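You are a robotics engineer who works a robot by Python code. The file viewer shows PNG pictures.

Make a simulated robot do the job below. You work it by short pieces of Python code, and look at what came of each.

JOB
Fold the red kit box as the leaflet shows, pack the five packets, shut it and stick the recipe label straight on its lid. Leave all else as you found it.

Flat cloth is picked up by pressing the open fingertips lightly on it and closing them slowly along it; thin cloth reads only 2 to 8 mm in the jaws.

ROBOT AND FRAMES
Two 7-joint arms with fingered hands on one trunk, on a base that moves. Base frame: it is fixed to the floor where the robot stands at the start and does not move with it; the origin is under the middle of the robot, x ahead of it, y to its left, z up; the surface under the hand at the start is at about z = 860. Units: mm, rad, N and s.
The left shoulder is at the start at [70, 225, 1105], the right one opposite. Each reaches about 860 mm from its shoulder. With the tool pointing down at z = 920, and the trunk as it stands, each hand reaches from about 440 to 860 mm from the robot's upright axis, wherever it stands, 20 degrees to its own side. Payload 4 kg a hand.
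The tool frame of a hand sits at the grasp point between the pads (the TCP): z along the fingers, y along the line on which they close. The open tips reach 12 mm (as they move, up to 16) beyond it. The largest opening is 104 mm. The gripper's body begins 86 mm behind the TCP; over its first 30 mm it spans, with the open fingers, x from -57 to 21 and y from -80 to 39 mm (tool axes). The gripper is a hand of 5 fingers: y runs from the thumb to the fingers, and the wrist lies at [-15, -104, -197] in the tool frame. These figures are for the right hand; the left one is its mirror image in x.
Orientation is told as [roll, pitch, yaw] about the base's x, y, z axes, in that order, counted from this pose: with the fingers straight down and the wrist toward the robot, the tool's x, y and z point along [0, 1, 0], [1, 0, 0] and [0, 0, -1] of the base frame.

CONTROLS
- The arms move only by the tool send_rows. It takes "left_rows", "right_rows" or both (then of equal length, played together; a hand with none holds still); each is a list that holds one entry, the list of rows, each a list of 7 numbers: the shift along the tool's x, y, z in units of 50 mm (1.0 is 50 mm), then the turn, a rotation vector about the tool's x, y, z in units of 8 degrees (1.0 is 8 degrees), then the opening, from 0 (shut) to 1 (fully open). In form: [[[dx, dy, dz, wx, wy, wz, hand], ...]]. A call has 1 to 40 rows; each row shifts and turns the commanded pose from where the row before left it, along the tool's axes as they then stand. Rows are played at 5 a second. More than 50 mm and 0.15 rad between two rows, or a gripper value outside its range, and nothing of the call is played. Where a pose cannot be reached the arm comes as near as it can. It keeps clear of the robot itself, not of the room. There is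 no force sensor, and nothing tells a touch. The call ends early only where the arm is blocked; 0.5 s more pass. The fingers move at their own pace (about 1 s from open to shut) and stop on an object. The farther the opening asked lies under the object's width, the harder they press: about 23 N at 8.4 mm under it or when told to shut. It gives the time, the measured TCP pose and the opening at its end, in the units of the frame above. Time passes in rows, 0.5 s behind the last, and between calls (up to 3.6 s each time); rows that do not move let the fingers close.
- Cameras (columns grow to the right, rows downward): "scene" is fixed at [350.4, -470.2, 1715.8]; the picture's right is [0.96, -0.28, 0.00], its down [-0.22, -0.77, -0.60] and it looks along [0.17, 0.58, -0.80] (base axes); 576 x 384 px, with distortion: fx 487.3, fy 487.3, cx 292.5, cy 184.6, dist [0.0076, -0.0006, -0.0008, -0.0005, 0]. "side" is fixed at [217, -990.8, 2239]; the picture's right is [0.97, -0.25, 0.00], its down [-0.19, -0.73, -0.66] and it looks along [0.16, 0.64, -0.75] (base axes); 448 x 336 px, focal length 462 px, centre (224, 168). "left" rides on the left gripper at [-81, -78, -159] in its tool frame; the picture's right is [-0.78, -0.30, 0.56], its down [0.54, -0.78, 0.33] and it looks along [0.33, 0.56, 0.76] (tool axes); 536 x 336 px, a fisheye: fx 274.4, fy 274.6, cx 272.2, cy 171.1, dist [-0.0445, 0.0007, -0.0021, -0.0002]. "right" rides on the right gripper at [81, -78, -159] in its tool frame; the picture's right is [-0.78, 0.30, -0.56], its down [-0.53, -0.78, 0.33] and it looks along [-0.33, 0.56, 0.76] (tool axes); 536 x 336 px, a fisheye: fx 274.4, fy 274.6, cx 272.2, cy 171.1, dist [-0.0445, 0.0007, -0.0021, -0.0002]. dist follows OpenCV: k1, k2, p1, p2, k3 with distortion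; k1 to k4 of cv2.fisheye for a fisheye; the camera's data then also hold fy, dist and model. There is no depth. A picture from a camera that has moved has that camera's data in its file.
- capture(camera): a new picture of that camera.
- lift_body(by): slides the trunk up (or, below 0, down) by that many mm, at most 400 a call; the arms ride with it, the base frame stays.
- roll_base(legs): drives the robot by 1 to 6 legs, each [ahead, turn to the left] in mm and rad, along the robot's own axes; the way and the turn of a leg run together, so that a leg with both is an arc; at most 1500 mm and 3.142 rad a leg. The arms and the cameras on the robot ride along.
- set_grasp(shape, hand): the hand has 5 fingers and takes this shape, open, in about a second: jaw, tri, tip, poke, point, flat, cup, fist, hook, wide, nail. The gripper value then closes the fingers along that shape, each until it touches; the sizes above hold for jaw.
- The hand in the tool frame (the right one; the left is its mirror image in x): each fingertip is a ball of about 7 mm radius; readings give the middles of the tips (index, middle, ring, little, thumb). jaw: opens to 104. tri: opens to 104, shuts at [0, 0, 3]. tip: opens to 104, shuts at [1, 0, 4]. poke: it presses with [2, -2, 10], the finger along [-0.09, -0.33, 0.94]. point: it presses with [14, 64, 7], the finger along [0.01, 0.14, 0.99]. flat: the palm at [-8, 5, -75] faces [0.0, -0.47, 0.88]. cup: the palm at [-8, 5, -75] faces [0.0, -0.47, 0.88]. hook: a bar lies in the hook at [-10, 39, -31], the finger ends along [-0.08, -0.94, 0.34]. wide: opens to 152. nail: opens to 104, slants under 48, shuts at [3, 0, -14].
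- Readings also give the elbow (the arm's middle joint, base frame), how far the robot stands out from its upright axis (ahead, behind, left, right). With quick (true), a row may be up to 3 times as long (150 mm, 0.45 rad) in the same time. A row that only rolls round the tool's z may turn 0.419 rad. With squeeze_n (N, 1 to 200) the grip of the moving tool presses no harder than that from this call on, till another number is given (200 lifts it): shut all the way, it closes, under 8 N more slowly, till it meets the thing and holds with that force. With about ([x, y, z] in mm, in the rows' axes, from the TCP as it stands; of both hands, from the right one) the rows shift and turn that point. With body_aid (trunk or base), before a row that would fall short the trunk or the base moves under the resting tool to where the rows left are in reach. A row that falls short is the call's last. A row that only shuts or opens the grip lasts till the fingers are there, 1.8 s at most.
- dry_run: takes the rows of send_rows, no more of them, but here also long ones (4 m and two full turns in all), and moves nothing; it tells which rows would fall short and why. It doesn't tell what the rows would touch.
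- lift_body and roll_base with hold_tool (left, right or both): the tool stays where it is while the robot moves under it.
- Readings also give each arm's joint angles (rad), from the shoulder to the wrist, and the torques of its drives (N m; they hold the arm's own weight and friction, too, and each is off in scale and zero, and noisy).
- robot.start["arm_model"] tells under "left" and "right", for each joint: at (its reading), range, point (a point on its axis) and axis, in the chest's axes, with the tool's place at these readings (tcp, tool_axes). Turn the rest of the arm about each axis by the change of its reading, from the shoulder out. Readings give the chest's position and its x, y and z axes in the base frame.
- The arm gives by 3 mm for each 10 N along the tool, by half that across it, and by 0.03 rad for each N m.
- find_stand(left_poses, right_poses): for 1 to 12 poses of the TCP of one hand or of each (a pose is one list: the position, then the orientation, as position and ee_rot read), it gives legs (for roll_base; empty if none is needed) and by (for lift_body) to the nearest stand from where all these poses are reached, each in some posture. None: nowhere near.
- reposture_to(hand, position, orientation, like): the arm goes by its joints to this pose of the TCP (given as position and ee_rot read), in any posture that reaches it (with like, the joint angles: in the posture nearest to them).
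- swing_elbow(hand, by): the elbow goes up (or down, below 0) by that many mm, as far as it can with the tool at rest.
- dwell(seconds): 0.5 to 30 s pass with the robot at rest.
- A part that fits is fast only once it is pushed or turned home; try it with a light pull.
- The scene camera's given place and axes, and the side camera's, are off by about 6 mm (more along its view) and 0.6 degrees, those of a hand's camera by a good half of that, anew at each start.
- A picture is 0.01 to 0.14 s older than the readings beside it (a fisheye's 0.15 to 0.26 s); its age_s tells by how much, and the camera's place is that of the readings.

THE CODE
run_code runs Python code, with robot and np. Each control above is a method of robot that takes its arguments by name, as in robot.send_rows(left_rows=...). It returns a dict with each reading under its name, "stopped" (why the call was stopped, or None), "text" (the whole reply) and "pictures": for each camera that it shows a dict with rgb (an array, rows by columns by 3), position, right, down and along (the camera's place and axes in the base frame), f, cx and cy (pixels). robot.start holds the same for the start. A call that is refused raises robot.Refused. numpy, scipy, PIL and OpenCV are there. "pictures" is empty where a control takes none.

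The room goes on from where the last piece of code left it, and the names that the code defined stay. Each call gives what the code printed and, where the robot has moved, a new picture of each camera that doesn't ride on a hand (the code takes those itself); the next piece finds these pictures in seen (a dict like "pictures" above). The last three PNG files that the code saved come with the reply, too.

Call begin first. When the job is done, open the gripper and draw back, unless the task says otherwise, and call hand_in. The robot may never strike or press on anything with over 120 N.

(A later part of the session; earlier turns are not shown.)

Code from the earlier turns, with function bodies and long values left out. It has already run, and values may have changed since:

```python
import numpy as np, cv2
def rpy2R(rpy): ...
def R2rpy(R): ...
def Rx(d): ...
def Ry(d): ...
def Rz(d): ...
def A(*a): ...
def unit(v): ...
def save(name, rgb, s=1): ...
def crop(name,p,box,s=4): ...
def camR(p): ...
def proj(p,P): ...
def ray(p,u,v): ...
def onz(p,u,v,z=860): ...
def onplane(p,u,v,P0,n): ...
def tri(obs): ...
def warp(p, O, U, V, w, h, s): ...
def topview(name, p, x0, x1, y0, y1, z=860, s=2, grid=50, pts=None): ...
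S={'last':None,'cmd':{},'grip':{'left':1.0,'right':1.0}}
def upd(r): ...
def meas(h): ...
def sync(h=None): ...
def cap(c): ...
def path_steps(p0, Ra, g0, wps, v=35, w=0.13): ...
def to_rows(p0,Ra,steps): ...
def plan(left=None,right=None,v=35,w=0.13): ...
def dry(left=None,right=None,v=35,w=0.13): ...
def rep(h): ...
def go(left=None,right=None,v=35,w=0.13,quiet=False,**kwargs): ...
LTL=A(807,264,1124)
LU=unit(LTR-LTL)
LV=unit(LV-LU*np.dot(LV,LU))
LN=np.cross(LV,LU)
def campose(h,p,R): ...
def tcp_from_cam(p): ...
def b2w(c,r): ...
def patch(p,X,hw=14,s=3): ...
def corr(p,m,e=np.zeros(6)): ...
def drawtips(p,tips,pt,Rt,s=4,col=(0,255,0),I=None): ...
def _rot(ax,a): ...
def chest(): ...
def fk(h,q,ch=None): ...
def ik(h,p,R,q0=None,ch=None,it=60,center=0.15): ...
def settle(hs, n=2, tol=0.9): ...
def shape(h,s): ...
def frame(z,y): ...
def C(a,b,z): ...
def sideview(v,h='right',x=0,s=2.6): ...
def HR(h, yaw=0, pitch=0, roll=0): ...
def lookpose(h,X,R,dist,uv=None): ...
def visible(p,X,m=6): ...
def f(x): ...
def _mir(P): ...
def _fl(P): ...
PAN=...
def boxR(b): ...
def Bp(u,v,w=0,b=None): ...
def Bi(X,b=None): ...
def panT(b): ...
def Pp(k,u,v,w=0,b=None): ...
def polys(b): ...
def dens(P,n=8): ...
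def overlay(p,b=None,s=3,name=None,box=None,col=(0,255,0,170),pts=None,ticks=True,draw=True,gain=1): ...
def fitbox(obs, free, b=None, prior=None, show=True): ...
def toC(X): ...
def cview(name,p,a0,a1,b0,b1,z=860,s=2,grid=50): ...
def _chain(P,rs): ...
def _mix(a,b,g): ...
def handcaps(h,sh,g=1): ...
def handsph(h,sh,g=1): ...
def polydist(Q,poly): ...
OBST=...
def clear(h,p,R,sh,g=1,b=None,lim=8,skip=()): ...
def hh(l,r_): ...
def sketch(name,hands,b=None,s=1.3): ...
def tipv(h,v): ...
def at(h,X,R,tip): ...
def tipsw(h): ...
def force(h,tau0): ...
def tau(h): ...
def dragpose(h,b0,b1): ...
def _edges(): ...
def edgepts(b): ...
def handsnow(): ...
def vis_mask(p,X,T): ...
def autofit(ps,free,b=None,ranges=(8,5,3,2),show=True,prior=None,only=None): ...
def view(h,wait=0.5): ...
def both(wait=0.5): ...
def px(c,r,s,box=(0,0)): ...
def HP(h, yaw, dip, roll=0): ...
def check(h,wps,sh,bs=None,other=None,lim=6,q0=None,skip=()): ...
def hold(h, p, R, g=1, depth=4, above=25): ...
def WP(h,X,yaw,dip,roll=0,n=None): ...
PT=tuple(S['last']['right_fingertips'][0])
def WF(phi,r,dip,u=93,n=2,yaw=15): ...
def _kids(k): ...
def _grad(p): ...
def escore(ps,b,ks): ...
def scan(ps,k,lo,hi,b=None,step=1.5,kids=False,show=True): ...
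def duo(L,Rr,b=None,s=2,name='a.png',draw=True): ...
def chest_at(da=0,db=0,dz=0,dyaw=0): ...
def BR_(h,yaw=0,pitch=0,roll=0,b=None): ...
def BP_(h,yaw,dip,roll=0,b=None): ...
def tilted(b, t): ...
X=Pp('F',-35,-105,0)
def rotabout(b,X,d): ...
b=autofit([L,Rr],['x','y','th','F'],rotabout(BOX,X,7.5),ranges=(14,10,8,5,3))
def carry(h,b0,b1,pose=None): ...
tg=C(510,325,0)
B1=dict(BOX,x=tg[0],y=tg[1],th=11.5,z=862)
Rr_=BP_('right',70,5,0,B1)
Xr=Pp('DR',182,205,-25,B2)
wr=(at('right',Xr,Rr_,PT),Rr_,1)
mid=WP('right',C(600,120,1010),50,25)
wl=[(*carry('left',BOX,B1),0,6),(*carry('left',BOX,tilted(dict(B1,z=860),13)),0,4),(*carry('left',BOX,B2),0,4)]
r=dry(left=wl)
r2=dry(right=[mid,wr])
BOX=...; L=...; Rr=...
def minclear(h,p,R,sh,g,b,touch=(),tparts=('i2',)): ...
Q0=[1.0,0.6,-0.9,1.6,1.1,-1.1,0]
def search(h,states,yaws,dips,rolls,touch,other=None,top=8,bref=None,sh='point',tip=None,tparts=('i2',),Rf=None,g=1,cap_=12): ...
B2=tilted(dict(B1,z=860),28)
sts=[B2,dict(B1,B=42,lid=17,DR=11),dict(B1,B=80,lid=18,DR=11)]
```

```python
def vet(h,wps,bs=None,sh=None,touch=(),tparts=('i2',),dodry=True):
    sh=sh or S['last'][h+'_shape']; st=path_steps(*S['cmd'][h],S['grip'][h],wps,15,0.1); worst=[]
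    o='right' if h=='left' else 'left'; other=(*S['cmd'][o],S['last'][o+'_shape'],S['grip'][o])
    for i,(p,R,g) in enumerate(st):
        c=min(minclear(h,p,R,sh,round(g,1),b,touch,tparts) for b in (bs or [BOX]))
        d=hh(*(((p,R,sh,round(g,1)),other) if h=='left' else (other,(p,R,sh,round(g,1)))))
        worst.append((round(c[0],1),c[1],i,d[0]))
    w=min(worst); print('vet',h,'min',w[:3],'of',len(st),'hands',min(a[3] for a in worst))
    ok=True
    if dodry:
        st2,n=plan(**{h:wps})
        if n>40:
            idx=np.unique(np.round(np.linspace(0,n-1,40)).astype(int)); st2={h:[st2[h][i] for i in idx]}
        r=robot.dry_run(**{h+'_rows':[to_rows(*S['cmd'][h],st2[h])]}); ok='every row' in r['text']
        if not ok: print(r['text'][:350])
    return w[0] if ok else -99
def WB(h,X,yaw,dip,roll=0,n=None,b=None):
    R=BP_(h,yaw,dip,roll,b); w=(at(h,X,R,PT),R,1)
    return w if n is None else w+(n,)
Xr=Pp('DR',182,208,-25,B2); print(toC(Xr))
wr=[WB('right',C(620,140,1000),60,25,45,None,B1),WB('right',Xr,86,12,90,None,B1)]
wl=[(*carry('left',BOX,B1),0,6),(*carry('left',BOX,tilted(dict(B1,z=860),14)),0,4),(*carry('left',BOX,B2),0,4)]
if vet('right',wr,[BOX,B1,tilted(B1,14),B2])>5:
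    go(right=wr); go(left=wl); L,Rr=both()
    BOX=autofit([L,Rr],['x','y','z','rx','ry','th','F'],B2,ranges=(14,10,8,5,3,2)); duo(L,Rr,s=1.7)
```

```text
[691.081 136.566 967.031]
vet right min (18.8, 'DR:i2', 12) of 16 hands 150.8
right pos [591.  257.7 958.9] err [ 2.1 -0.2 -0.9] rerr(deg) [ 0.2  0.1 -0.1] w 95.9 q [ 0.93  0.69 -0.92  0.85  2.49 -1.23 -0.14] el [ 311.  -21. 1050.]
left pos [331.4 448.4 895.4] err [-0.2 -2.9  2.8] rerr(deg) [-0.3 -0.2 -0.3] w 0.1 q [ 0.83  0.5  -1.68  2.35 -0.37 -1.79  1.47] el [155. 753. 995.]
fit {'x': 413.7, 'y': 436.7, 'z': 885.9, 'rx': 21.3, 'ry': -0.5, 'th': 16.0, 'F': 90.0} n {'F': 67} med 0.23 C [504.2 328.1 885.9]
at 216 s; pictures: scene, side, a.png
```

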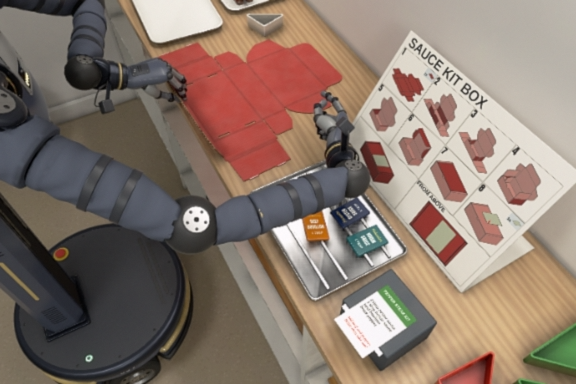

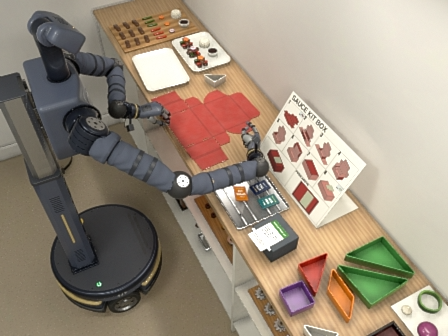

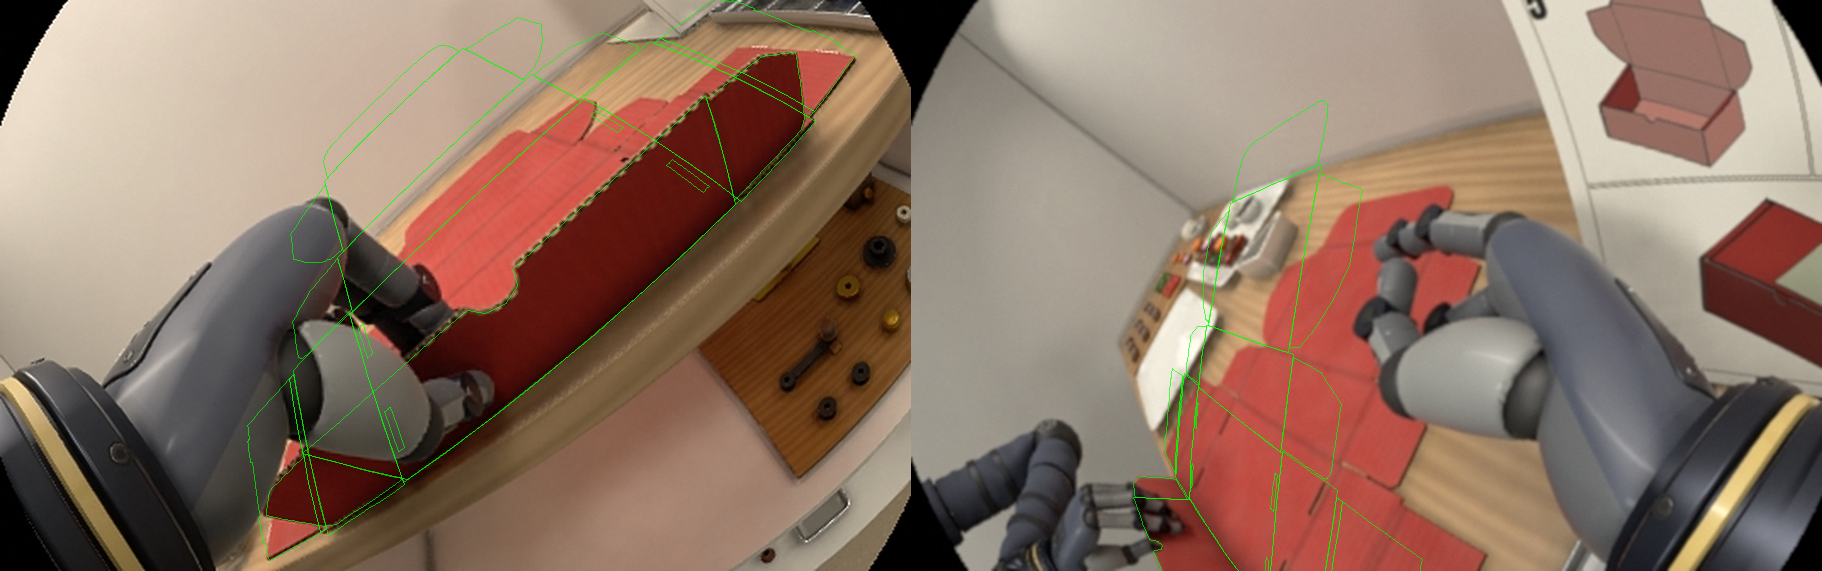

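```python
bb=dict(BOX); best=None
for t in range(0,16,2):
  for Bn in (0,-0.5,-1):
    b=tilted(bb,t); b['F']=bb['F']-(bb['rx']-t); b['B']=Bn*t*1.5
    sc=escore([L,Rr],b,[k for k in PAN if k[0]!='F'])
    if best is None or sc>best[0]: best=(sc,b)
b=autofit([L,Rr],['x','y','z','rx','ry','th','F','B','lid','R','L'],best[1],ranges=(8,5,3,2)); duo(L,Rr,b,s=1.7)
print(Pp('T',0,326,0,b),Pp('B',0,134,0,b),Pp('B',0,67,0,b),Pp('F',0,-67,0,b))
```

```text
fit {'x': 417.7, 'y': 437.4, 'z': 862.9, 'rx': 1.0, 'ry': -0.3, 'th': 16.1, 'F': 69.2, 'B': -1.4, 'lid': 0.4, 'R': -0.4, 'L': 0.6} n {'F': 69, 'B': 0, 'lid': 0, 'R': 26, 'L': 20} med 0.23 C [508.3 327.8 862.9]
[731.01  527.521 863.619] [546.497 474.426 863.583] [482.111 455.901 864.061] [353.357 418.842 861.816]
at 216 s; pictures: a.png
```

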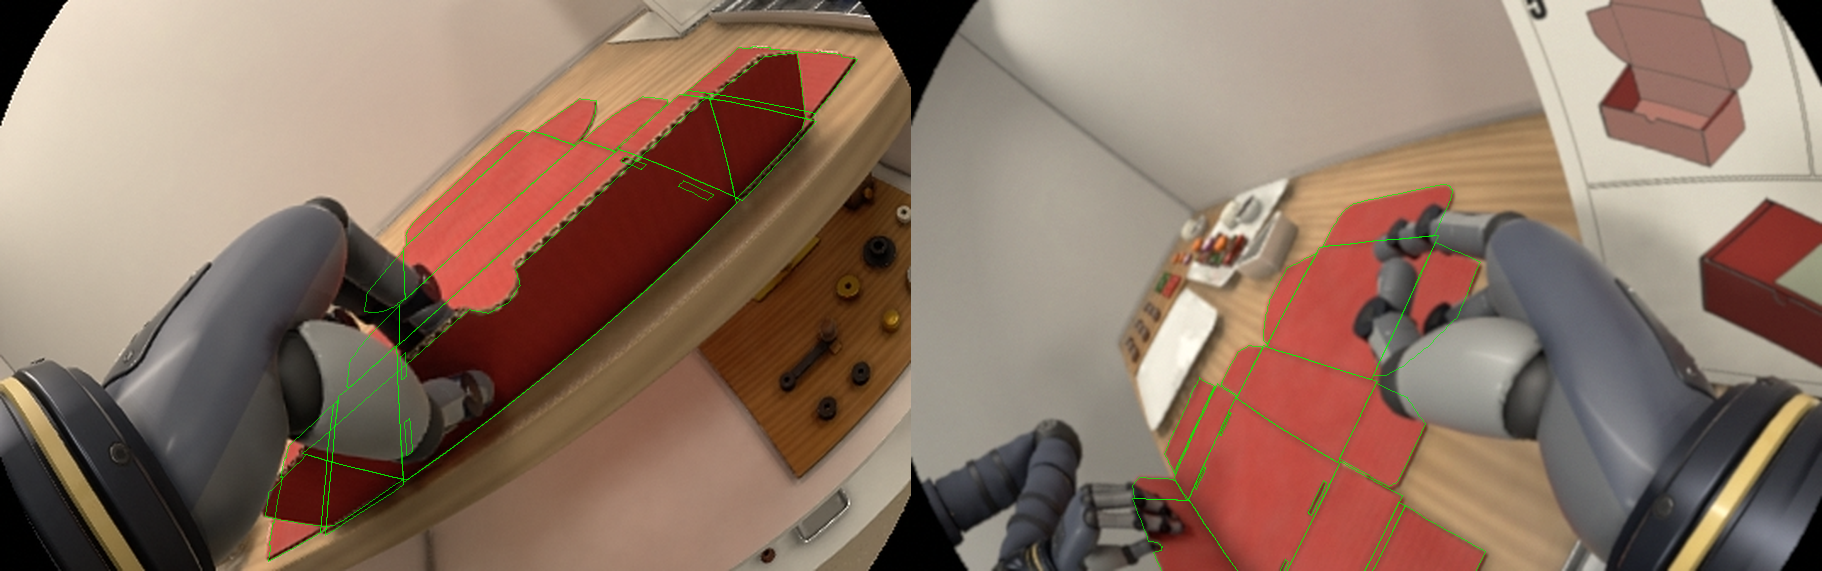

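```python
BOX=b
p,R=S['cmd']['left']; f0=Pp('F',-30,-67,0); print(toC(f0))
Rd=Rz(13.3-BOX['th']); f1=C(392,toC(f0)[1],f0[2])
p1=f1+Rd@(p-f0); R1=Rd@R
wl=[(p1+A(0,0,1),R1,0,6),(p1+C(1,0,-7),R1,0,3),(p1+C(3,0,-15),R1,0,3)]
Bs=dict(BOX,th=13.3,rx=0,ry=0,B=0,lid=0,R=0,L=0,F=92); c=f1+boxR(Bs)@A(30,67,0); Bs.update(x=c[0],y=c[1],z=850); B2=tilted(Bs,22)
Xr=Pp('DR',184,208,-25,B2); print(toC(Xr))
wr=[WB('right',Xr+A(0,0,10),86,12,90,None,B1)]
r=dry(left=wl)
if vet('right',wr,[BOX,B2])>5 and 'every row' in r['text']:
    go(right=wr); go(left=wl); L,Rr=both()
    best=None
    for t in range(0,32,2):
      for Bn in (0,-4,-8,-12):
        b=tilted(dict(Bs,z=861-31*np.sin(np.radians(t))),t); b['F']=69+t; b['B']=Bn; b['lid']=Bn*0.4
        sc=escore([L,Rr],b,[k for k in PAN])
        if best is None or sc>best[0]: best=(sc,b)
    b=autofit([L,Rr],['x','y','z','rx','ry','th','F','B','lid','R','L'],best[1],ranges=(10,8,5,3,2)); duo(L,Rr,b,s=1.7)
```

```text
[440.034 354.749 861.683]
[655.592 139.828 929.837]
DRY: left hand would fall short: row 6 (row 6: the arm would meet the robot's body; short by 6.0 mm and 0.0 rad; the last pose is in reach with the trunk moved by 50.0 mm; with body_aid the robot looks for a place from which the rows are in reach)
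left fingertips at the last pose, as now bent (base frame): [[296.0, 433.0, 878.0], [293.0, 451.0, 879.0], [288.0, 468.0, 881.0], [282.0, 481.0, 893.0], [284.0, 439.0, 874.0]]
vet right min (10.5, 'tray:palm', 2) of 3 hands 299.3
at 216 s; pictures: scene, side
```

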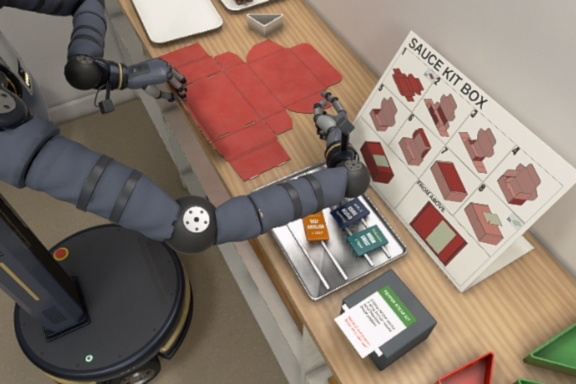

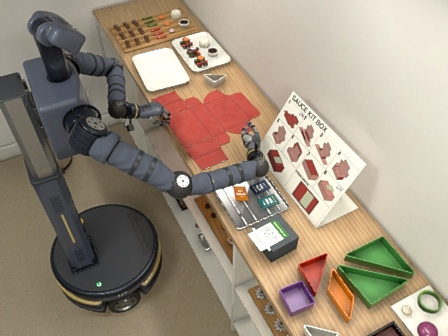

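```python
p,R=S['cmd']['left']; off=p-meas('left')[0]; m0=meas('left')[0]
r=upd(robot.roll_base(legs=[[-47,0]])); print(r['stopped'],r['robot x, y, heading']); sync()
d=meas('left')[0]-m0; print(toC(d)); S['cmd']['left']=(meas('left')[0]+off,S['cmd']['left'][1])
BOX.update(x=BOX['x']+d[0],y=BOX['y']+d[1])
p,R=S['cmd']['left']; f0=Pp('F',-30,-67,0); print(toC(f0))
Rd=Rz(13.3-BOX['th']); f1=C(392,toC(f0)[1],f0[2]); p1=f1+Rd@(p-f0); R1=Rd@R
wl=[(p1+A(0,0,1),R1,0,3),(p1+C(1,0,-7),R1,0,3),(p1+C(3,0,-15),R1,0,3)]
wr=[WB('right',Xr+A(0,0,15),86,14,90,None,B1)]
r=dry(left=wl)
if vet('right',wr,[BOX,B2])>5 and 'every row' in r['text']:
    go(right=wr); go(left=wl); L,Rr=both()
    best=None
    for t in range(0,32,2):
      for Bn in (0,-4,-8,-12):
        b=tilted(dict(Bs,z=861-31*np.sin(np.radians(t))),t); b['F']=69+t; b['B']=Bn; b['lid']=Bn*0.4
        sc=escore([L,Rr],b,[k for k in PAN])
        if best is None or sc>best[0]: best=(sc,b)
    b=autofit([L,Rr],['x','y','z','rx','ry','th','F','B','lid','R','L'],best[1],ranges=(10,8,5,3,2)); duo(L,Rr,b,s=1.7)
```

```text
None [-101.4, 325.3, 0.206]
[-46.301   2.477  -2.6  ]
[393.733 357.227 861.683]
DRY: every row is in reach
left fingertips at the last pose, as now bent (base frame): [[296.0, 436.0, 877.0], [293.0, 452.0, 878.0], [288.0, 469.0, 880.0], [281.0, 482.0, 893.0], [283.0, 441.0, 873.0]]
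vet right min (19.1, 'tray:l0', 1) of 2 hands 332.9
right pos [550.  251.2 939.5] err [-3.6 -1.4  0.8] rerr(deg) [-0.  -0.1  0. ] w 95.9 q [ 0.95  0.64 -0.94  0.76  2.45 -1.25 -0.18] el [ 273.  -14. 1049.]
left pos [285.9 441.5 878.5] err [-1.5 -2.3  3.5] rerr(deg) [-0.1 -0.   0. ] w 0.1 q [ 0.82  0.54 -1.7   2.33 -0.39 -1.7   1.48] el [ 99. 748. 997.]
fit {'x': 364.8, 'y': 428.1, 'z': 881.0, 'rx': 30.6, 'ry': -1.7, 'th': 16.5, 'F': 95.4, 'B': -1.2, 'lid': -0.9, 'R': 0.8, 'L': 0.1} n {'F': 67, 'B': 0, 'lid': 0, 'R': 27, 'L': 25} med 0.22 C [454.7 331.2 881. ]
at 221 s; pictures: scene, side, a.png
```

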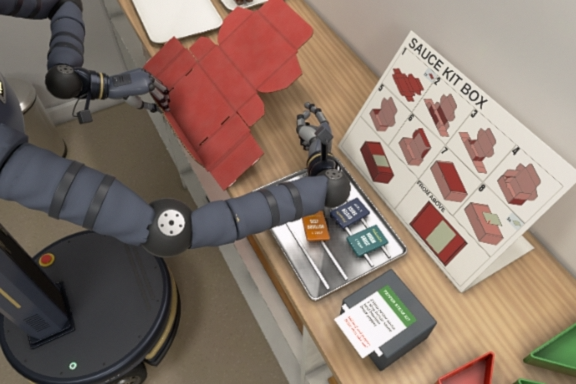

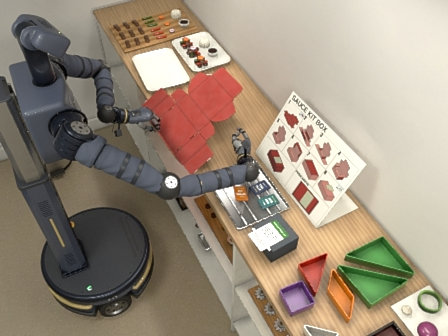

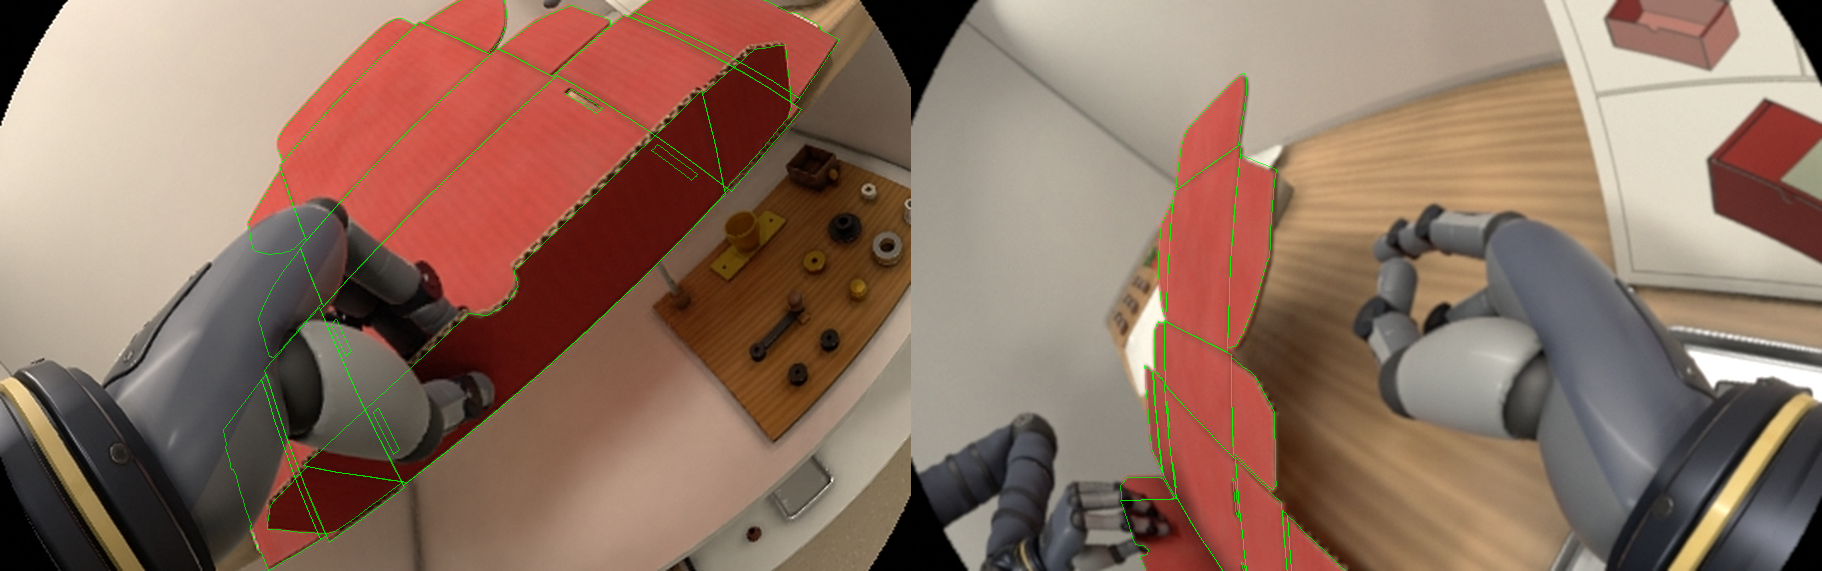

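```python
BOX=b
# where the flap will be with the front crease at counter height and a tilt of 21 degrees
f0=Pp('F',0,-67,0); B3=dict(BOX,rx=21,ry=0,F=88); c=A(f0[0],f0[1],865)+boxR(B3)@A(0,67,0); B3.update(x=c[0],y=c[1],z=c[2])
Xr=Pp('DR',130,196,-9,B3); print(toC(f0),toC(Xr))
wr=[WB('right',Xr-45*boxR(B3)[:,0]*-1,84,12,90,None,B3),WB('right',Xr,84,12,90,None,B3)]
p,R=S['cmd']['left']; wl=[(p+A(0,0,865-f0[2]+2),R,0,6)]
if vet('right',wr,[BOX,B3],touch=('DR',))>0:
    go(right=wr); settle('right'); go(left=wl); L,Rr=both()
    b=autofit([L,Rr],['x','y','z','rx','ry','th','F','B','lid','R','L','DR'],B3,ranges=(12,10,8,5,3,2)); duo(L,Rr,b,s=1.7)
    print(toC(Pp('R',248,-61,0,b)),toC(Pp('R',-248,-61,0,b)),toC(Pp('F',0,-67,0,b)))
```

```text
[397.059 328.168 846.94 ] [653.184 211.271 947.235]
vet right min (3.4, 'DR:i1', 4) of 5 hands 288.0
right pos [534.4 318.2 937.9] err [-2.1 -0.9 -2.2] rerr(deg) [-0.2 -0.1  0.1] w 95.9 q [ 0.93  0.56 -0.92  0.84  2.41 -1.18 -0.14] el [ 277.    7. 1034.]
left pos [287.1 440.7 898.2] err [-0.3 -3.1  3.2] rerr(deg) [-0.2  0.1 -0. ] w 0.1 q [ 0.84  0.53 -1.68  2.37 -0.35 -1.74  1.46] el [ 102.  748. 1001.]
fit {'x': 367.9, 'y': 424.4, 'z': 890.0, 'rx': 22.7, 'ry': -3.4, 'th': 14.6, 'F': 89.6, 'B': -2.3, 'lid': 0.5, 'R': 2.1, 'L': 1.1, 'DR': -0.4} n {'F': 54, 'B': 0, 'lid': 0, 'R': 25, 'L': 27, 'DR': 40} med 0.2 C [456.8 326.8 890. ]
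[397.745  78.423 884.555] [406.406 572.44  841.101] [395.011 325.6   864.162]
at 226 s; pictures: scene, side, a.png
```

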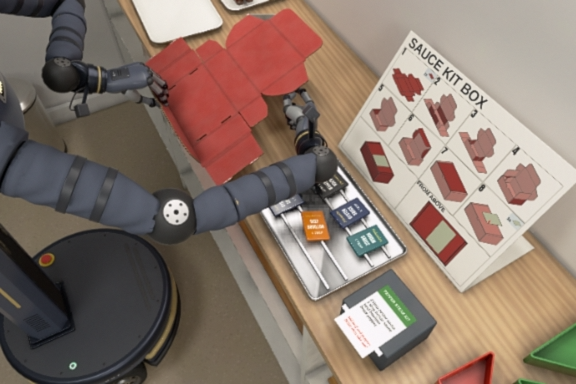

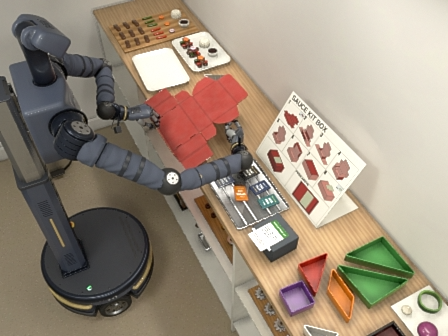

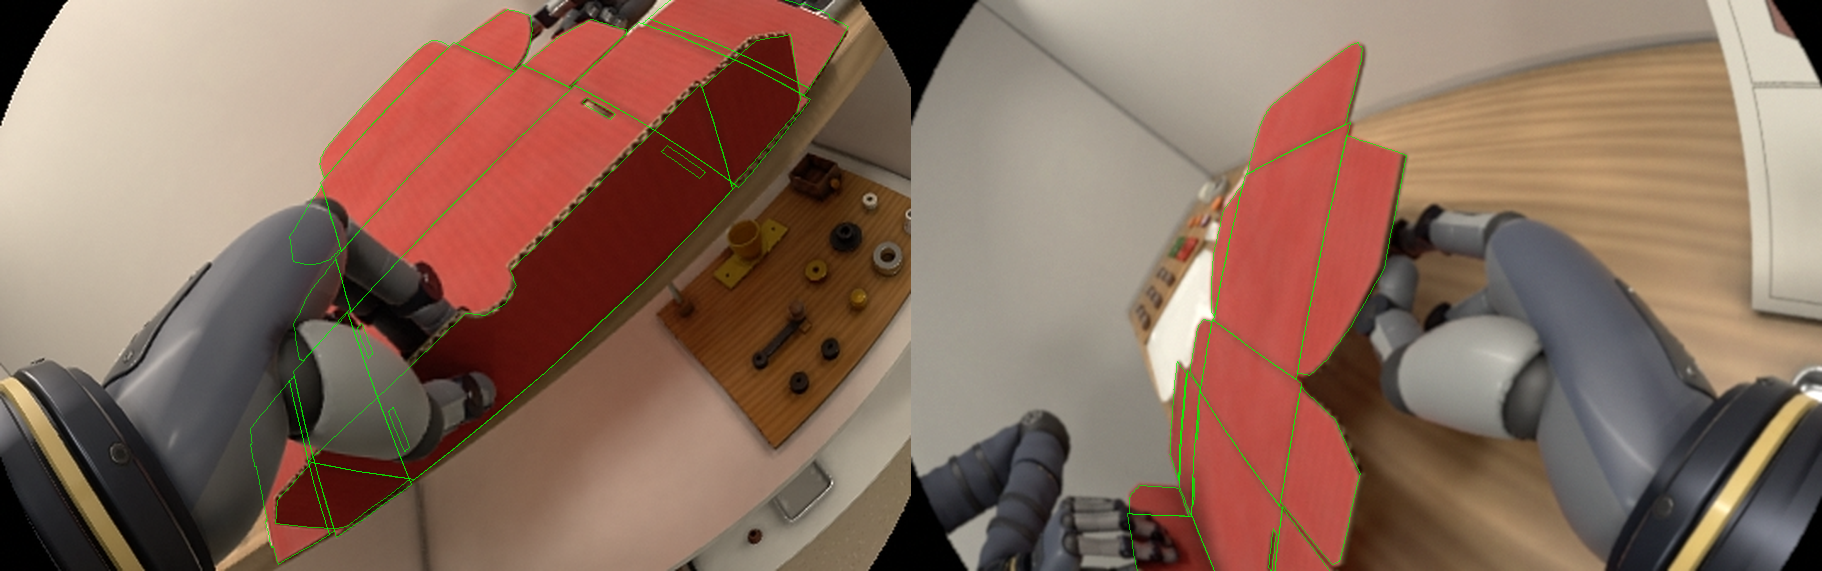

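```python
BOX=b
p,R=S['cmd']['left']; go(left=(p+A(0,0,9),R,0,3),quiet=True)
m0=meas('left')[0]
r=upd(robot.roll_base(legs=[[50,0]])); print(r['stopped'],r['robot x, y, heading']); sync()
d=meas('left')[0]-m0; print(toC(d))
p,R=S['cmd']['left']; go(left=(p-A(0,0,10),R,0,3))
L,Rr=both()
b=autofit([L,Rr],['x','y','z','rx','ry','th','F','B','lid','R','L','DR'],dict(BOX,x=BOX['x']+d[0],y=BOX['y']+d[1],ry=-1,z=888),ranges=(12,10,8,5,3,2)); duo(L,Rr,b,s=1.7)
print(toC(Pp('Ri',248,-61,0,b)),toC(Pp('Li',-248,-61,0,b)),toC(Pp('F',0,-67,0,b))); t,Rk=panT(b)['DR']; print((tipsw('right')[0]-t)@Rk)
```

```text
None [-56.5, 337.1, 0.197]
[48.923 -2.695  0.6  ]
left pos [335.9 450.2 897.8] err [ 0.4  0.6 -0.2] rerr(deg) [0.1 0.  0.1] w 0.1 q [ 0.84  0.53 -1.67  2.37 -0.35 -1.73  1.45] el [154. 759. 996.]
fit {'x': 418.0, 'y': 435.3, 'z': 891.9, 'rx': 24.3, 'ry': -1.2, 'th': 13.6, 'F': 87.2, 'B': -2.1, 'lid': 0.4, 'R': 1.1, 'L': 1.7, 'DR': -0.2} n {'F': 52, 'B': 0, 'lid': 0, 'R': 25, 'L': 22, 'DR': 40} med 0.21 C [508.  325.7 891.9]
[449.907  77.719 873.854] [452.233 573.565 865.879] [447.001 325.58  864.303]
[115.829 202.698 -30.584]
at 230 s; pictures: scene, side, a.png
```

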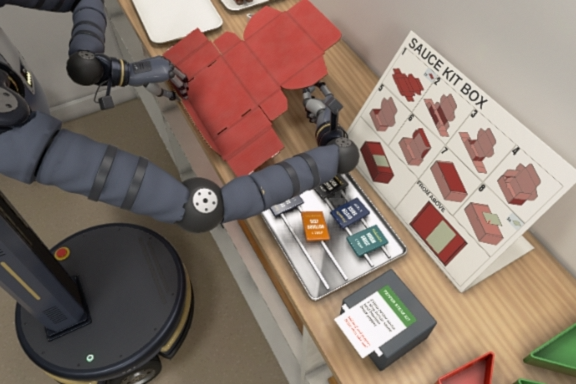

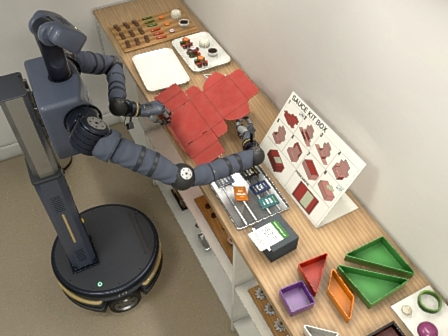

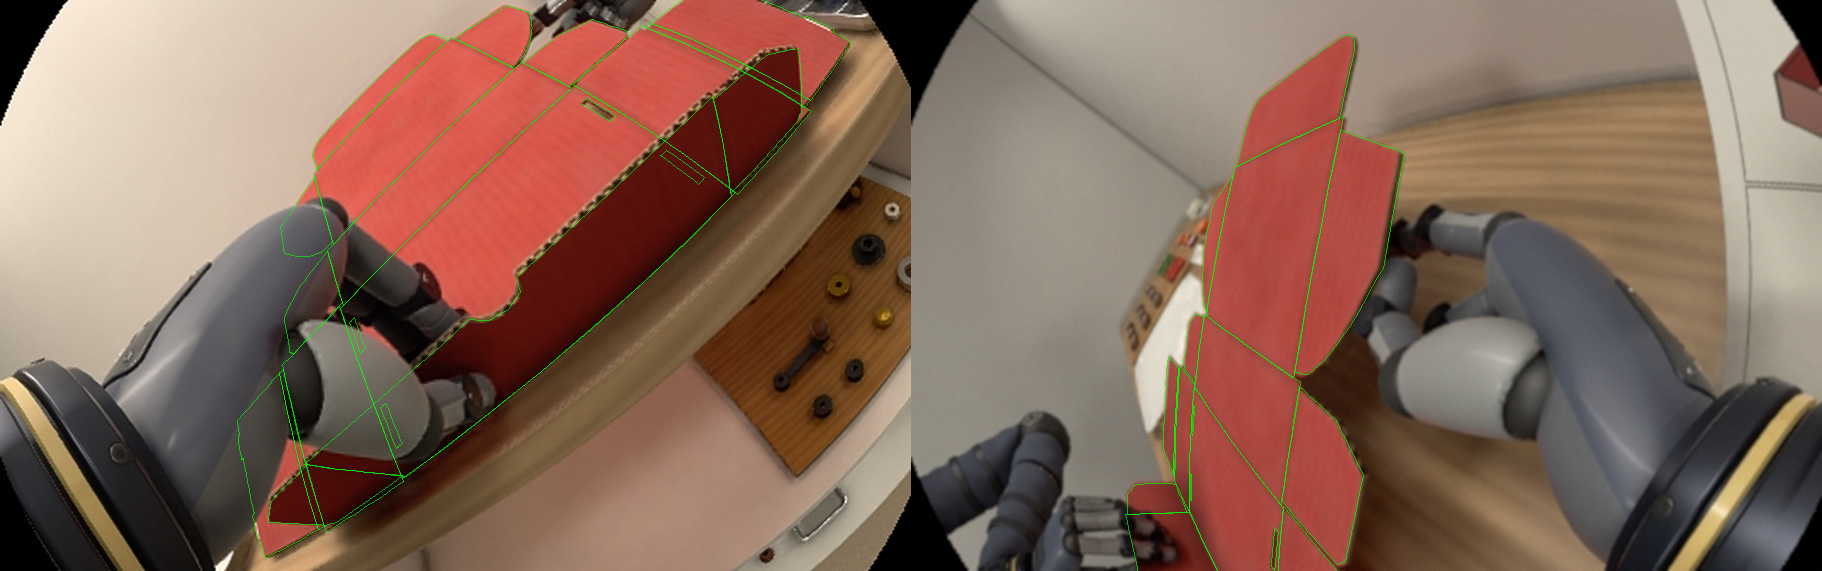

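```python
BOX=b
print(S['last']['right_fingertips'],clear('right',*meas('right'),'point',1,BOX,20))
p,R=S['cmd']['left']; go(left=(p-A(0,0,3),R,0,2),quiet=True); p,R=S['cmd']['left']
go(left=[(p,R,0.1,1),(p,R,0.2,1),(p,R,0.38,1)],quiet=True)
go(left=[(p-R[:,2]*55,R,0.38,4),(p-R[:,2]*55+C(30,20,50),BR_('left',25,5),0.6)])
L,Rr=both()
b=autofit([L,Rr],['x','y','z','rx','ry','th','F','B','lid','R','L','DR'],BOX,ranges=(12,10,8,5,3,2)); duo(L,Rr,b,s=1.7)
print(toC(Pp('Ri',248,-61,0,b)),toC(Pp('Li',-248,-61,0,b)),toC(Pp('F',0,-67,0,b))); t,Rk=panT(b)['DR']; print((tipsw('right')[0]-t)@Rk)
```

```text
[[14.1, 62.9, 0.0], [-9.8, -7.4, -56.3], [-25.3, -10.4, -62.9], [-37.3, -10.0, -67.5], [17.7, 29.3, -28.1]] {'DR': (-0.0, 't2')}
left pos [311.7 445.7 945.6] err [-22.8 -26.7 -48. ] rerr(deg) [  1.2 -22.3  13.1] w 42.8 q [ 0.87  0.47 -1.62  2.51 -0.29 -1.91  1.36] el [ 167.  743. 1002.]
fit {'x': 415.9, 'y': 435.9, 'z': 894.8, 'rx': 20.4, 'ry': -3.7, 'th': 13.4, 'F': 85.6, 'B': -1.0, 'lid': -0.2, 'R': 1.1, 'L': 1.8, 'DR': 1.0} n {'F': 70, 'B': 0, 'lid': 0, 'R': 25, 'L': 22, 'DR': 42} med 0.17 C [506.1 326.8 894.8]
[441.957  79.643 891.142] [453.524 574.587 862.439] [443.332 326.917 871.43 ]
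[114.241 205.416 -27.461]
at 235 s; pictures: scene, side, a.png
```

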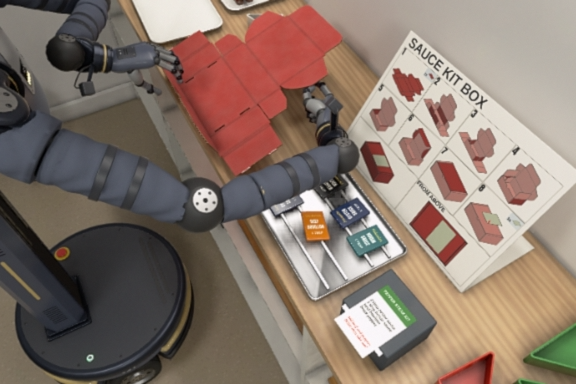

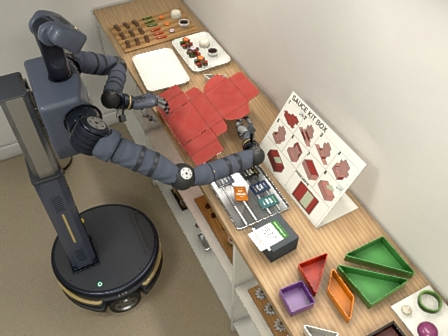

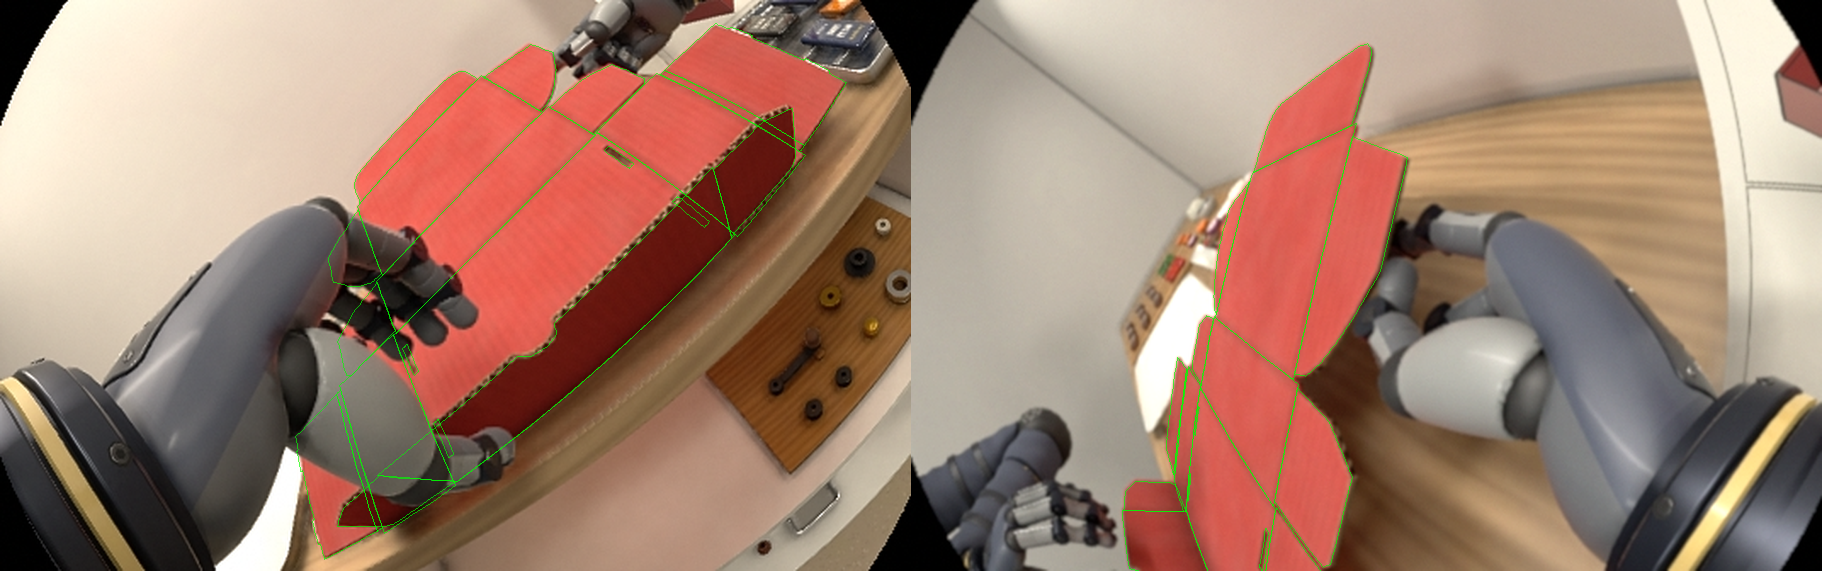

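```python
print([ (k,v) for k,v in S['last'].items() if k in('stopped',)])
def go(left=None,right=None,v=35,w=0.13,quiet=False,**kwargs):
    st,n=plan(left,right,v,w)
    for a in range(0,n,40):
        kw={h+'_rows':[to_rows(*S['cmd'][h],st[h][a:a+40])] for h in st}
        r=upd(robot.send_rows(**kw,**kwargs)); S['rep']=r['text']
        for h in st:
            e=st[h][a:a+40][-1]; S['cmd'][h]=(e[0],e[1]); S['grip'][h]=e[2]
        extra=[l for l in r['text'].split('\n') if not any(l.startswith(k) for k in('t:','left_','right_','left joints allow','right joints allow','trunk travel','robot x','stands out','chest '))]
        if extra: print('NOTE:',' | '.join(extra)[:400])
        if r['stopped'] or any('short' in l for l in extra):
            print('STOPPED:',r['stopped'])
            for h in st: rep(h); sync(h)
            return False
    if not quiet:
        for h in st: rep(h)
    return True
BOX=b; sync('left'); S['grip']['left']=0.4
p,R=S['cmd']['left']; print(Bi(tipsw('left')).round())
# flat pose that the base will take
f0=Pp('F',0,-67,0); BF=dict(x=0,y=0,z=862,th=13.4,F=86); c=f0+boxR(BF)@A(0,67,0); BF.update(x=c[0],y=c[1])
Rl=BR_('left',82,0,0,BF); pl=Bp(8,-8,0,BF)
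wl=[(p+C(22,0,22),BR_('left',0,18),0.4),(p+C(50,10,50),BR_('left',25,5),0.5),(A(pl[0],pl[1],985),Rl,1),(A(pl[0],pl[1],935),Rl,1)]
if vet('left',wl)>3:
    go(left=wl); L,Rr=both(); b=autofit([L,Rr],['x','y','z','rx','ry','th','F'],BOX,ranges=(8,5,3,2)); duo(L,Rr,b,s=1.7); print(Bi(tipsw('left'),b).round())
```

```text
[('stopped', None)]
[[ -16.  -48.   83.]
 [ -33.  -43.   84.]
 [ -49.  -40.   90.]
 [ -62.  -37.  103.]
 [ -35. -106.   78.]]
vet left min (14.3, 'base:r2', 21) of 22 hands 144.1
left pos [414.3 426.2 934.6] err [ 0.3 -1.1 -0.4] rerr(deg) [-0.3  0.3 -0.3] w 100.8 q [ 0.74  0.27 -0.69  1.8   1.07 -1.57 -0.41] el [177. 691. 972.]
fit {'x': 415.1, 'y': 438.9, 'z': 894.8, 'rx': 20.1, 'ry': -3.5, 'th': 13.3, 'F': 84.8} n {'F': 60} med 0.21 C [506.1 329.9 894.8]
[[ 71.  11.  32.]
 [ 71.  27.  24.]
 [ 70.  44.  22.]
 [ 65.  64.  35.]
 [-45.   2.  43.]]
at 239 s; pictures: scene, side, a.png
```

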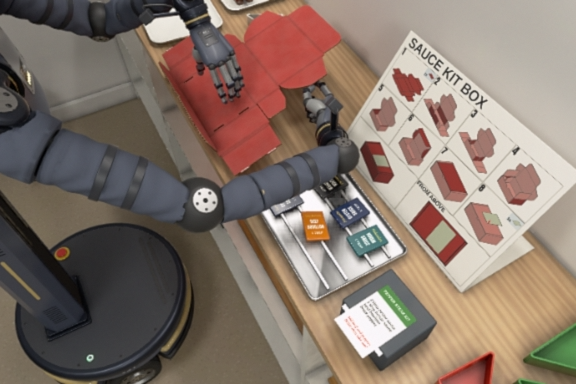

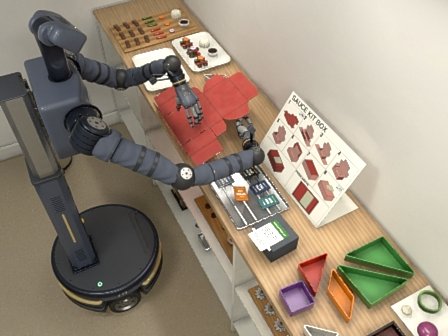

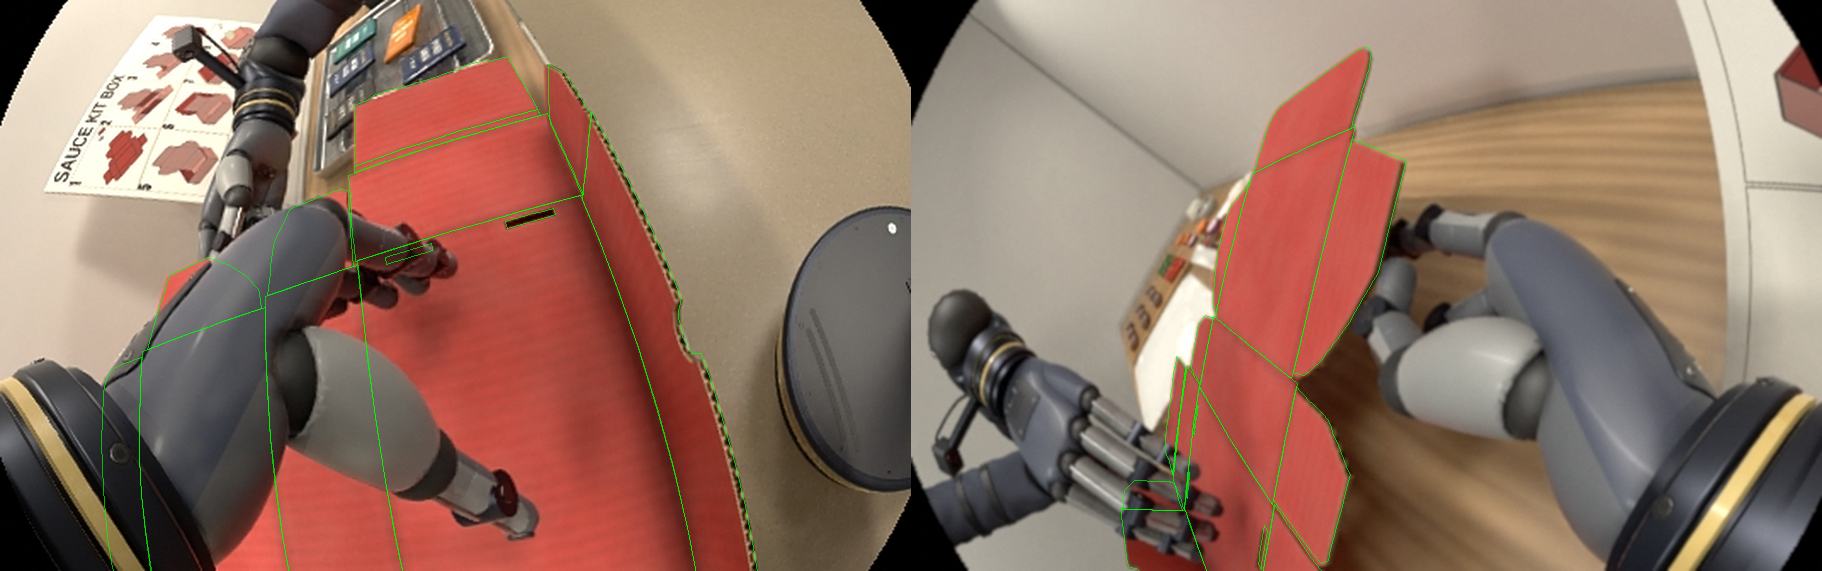

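```python
BOX=b
p,R=S['cmd']['right']; go(right=(p+boxR(BOX)[:,0]*14+A(0,0,10),R,1,4),quiet=True)
go(left=(A(pl[0]+2,pl[1],897),Rl,1,8))
L,Rr=both(); fr=['x','y','z','rx','ry','th','F','B','lid','R','L','DR']
g=tilted(dict(BF),9); g.update(B=24,lid=2,DR=3,F=85)
g=scan([L,Rr],'B',5,45,g,kids=True)
b=autofit([L,Rr],fr,g,ranges=(14,10,8,5,3,2)); duo(L,Rr,b,s=1.7); t,Rk=panT(b)['DR']; print((tipsw('right')[0]-t)@Rk,Bi(tipsw('left'),b).round())
```

```text
left pos [415.7 426.5 895.2] err [-0.3 -0.8 -1.8] rerr(deg) [-0.5 -0.  -0. ] w 101.7 q [ 0.68  0.29 -0.71  1.76  1.03 -1.49 -0.48] el [163. 691. 959.]
scan B [(20.0, 22.8), (30.5, 5.4), (9.5, -0.1)]
fit {'x': 415.1, 'y': 439.6, 'z': 878.2, 'rx': 14.4, 'ry': -0.1, 'th': 12.4, 'F': 86.0, 'B': 10.2, 'lid': 2.7, 'R': 0.5, 'L': 1.1, 'DR': 7.4} n {'F': 63, 'B': 0, 'lid': 0, 'R': 10, 'L': 8, 'DR': 29} med 0.24 C [506.3 330.6 878.2]
[129.455 216.486  -6.783] [[ 70.   4.  14.]
 [ 70.  21.   8.]
 [ 69.  37.   9.]
 [ 63.  56.  22.]
 [-47.  -7.  17.]]
at 243 s; pictures: scene, side, a.png
```

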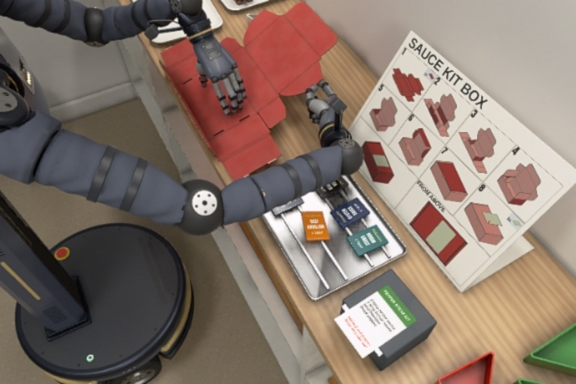

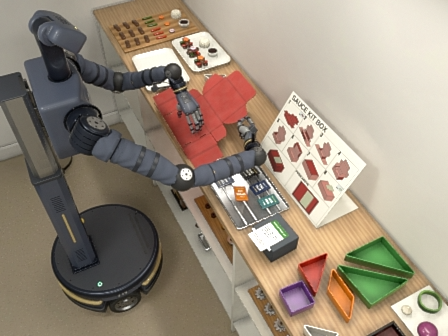

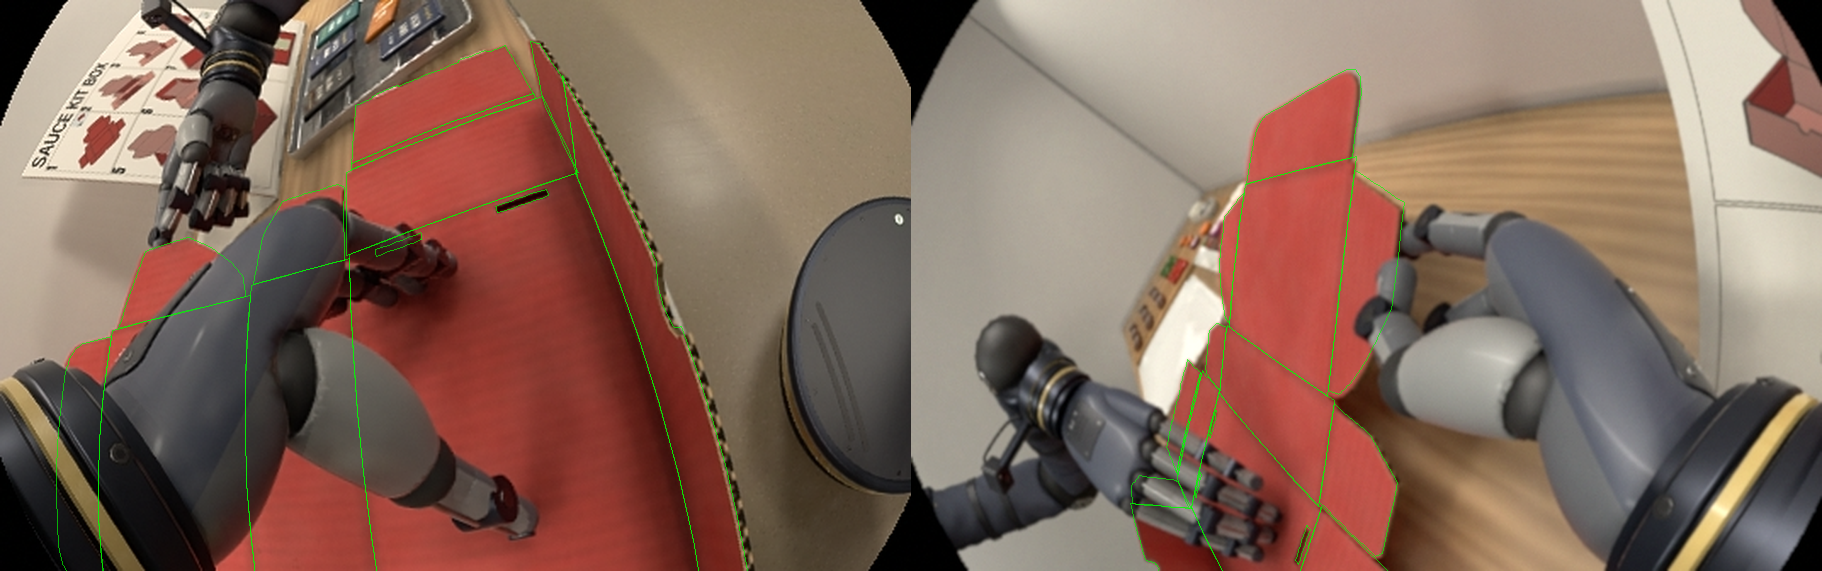

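```python
BOX=b; f0=Pp('F',0,-67,0); BF=dict(x=0,y=0,z=862,th=BOX['th'],F=86); c=f0+boxR(BF)@A(0,67,0); BF.update(x=c[0],y=c[1])
PT=(14.1,62.9,0.0)
def WD(B,lid=5,DR=10,u=126,v=208,n=2,roll=90): return WB('right',Pp('DR',u,v,-8,dict(BF,B=B,lid=lid,DR=DR)),88,10,roll,n,BF)
print(toC(tipsw('right')[0]),toC(Pp('DR',126,208,-8,dict(BF,B=40,lid=5,DR=10))))
w=WD(40,n=10); p=A(pl[0]+5,pl[1]+1,861)
go(left=(p,Rl,1,10),right=w)
L,Rr=both()
g=dict(BF,B=40,lid=5,DR=10)
b=autofit([L,Rr],fr,g,ranges=(14,10,8,5,3,2)); duo(L,Rr,b,s=1.7); t,Rk=panT(b)['DR']; print((tipsw('right')[0]-t)@Rk,Bi(tipsw('left'),b).round())
```

```text
[703.99  196.739 958.552] [678.707 200.266 955.241]
left pos [419.1 425.4 871.2] err [ 0.1 -2.9 10.2] rerr(deg) [-1.7 -1.3 -0.1] w 97.3 q [ 0.64  0.3  -0.72  1.73  1.02 -1.41 -0.54] el [153. 690. 952.]
right pos [564.1 313.1 948.7] err [ 1.2 -0.8  2.6] rerr(deg) [-0.2  0.2 -0. ] w 0.0 q [ 0.86  0.63 -0.88  0.96  2.43 -1.16 -0.11] el [ 308.   -7. 1028.]
fit {'x': 418.3, 'y': 444.8, 'z': 860.9, 'rx': -3.4, 'ry': 0.3, 'th': 12.4, 'F': 78.4, 'B': 50.3, 'lid': -1.5, 'R': 1.7, 'L': 9.8, 'DR': 10.4} n {'F': 75, 'B': 6, 'lid': 0, 'R': 10, 'L': 2, 'DR': 29} med 0.23 C [510.6 334.8 860.9]
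[130.459 211.688 -10.637] [[ 75.  -2.  11.]
 [ 75.  16.  11.]
 [ 74.  32.  17.]
 [ 67.  45.  35.]
 [-41. -14.   9.]]
at 248 s; pictures: scene, side, a.png
```

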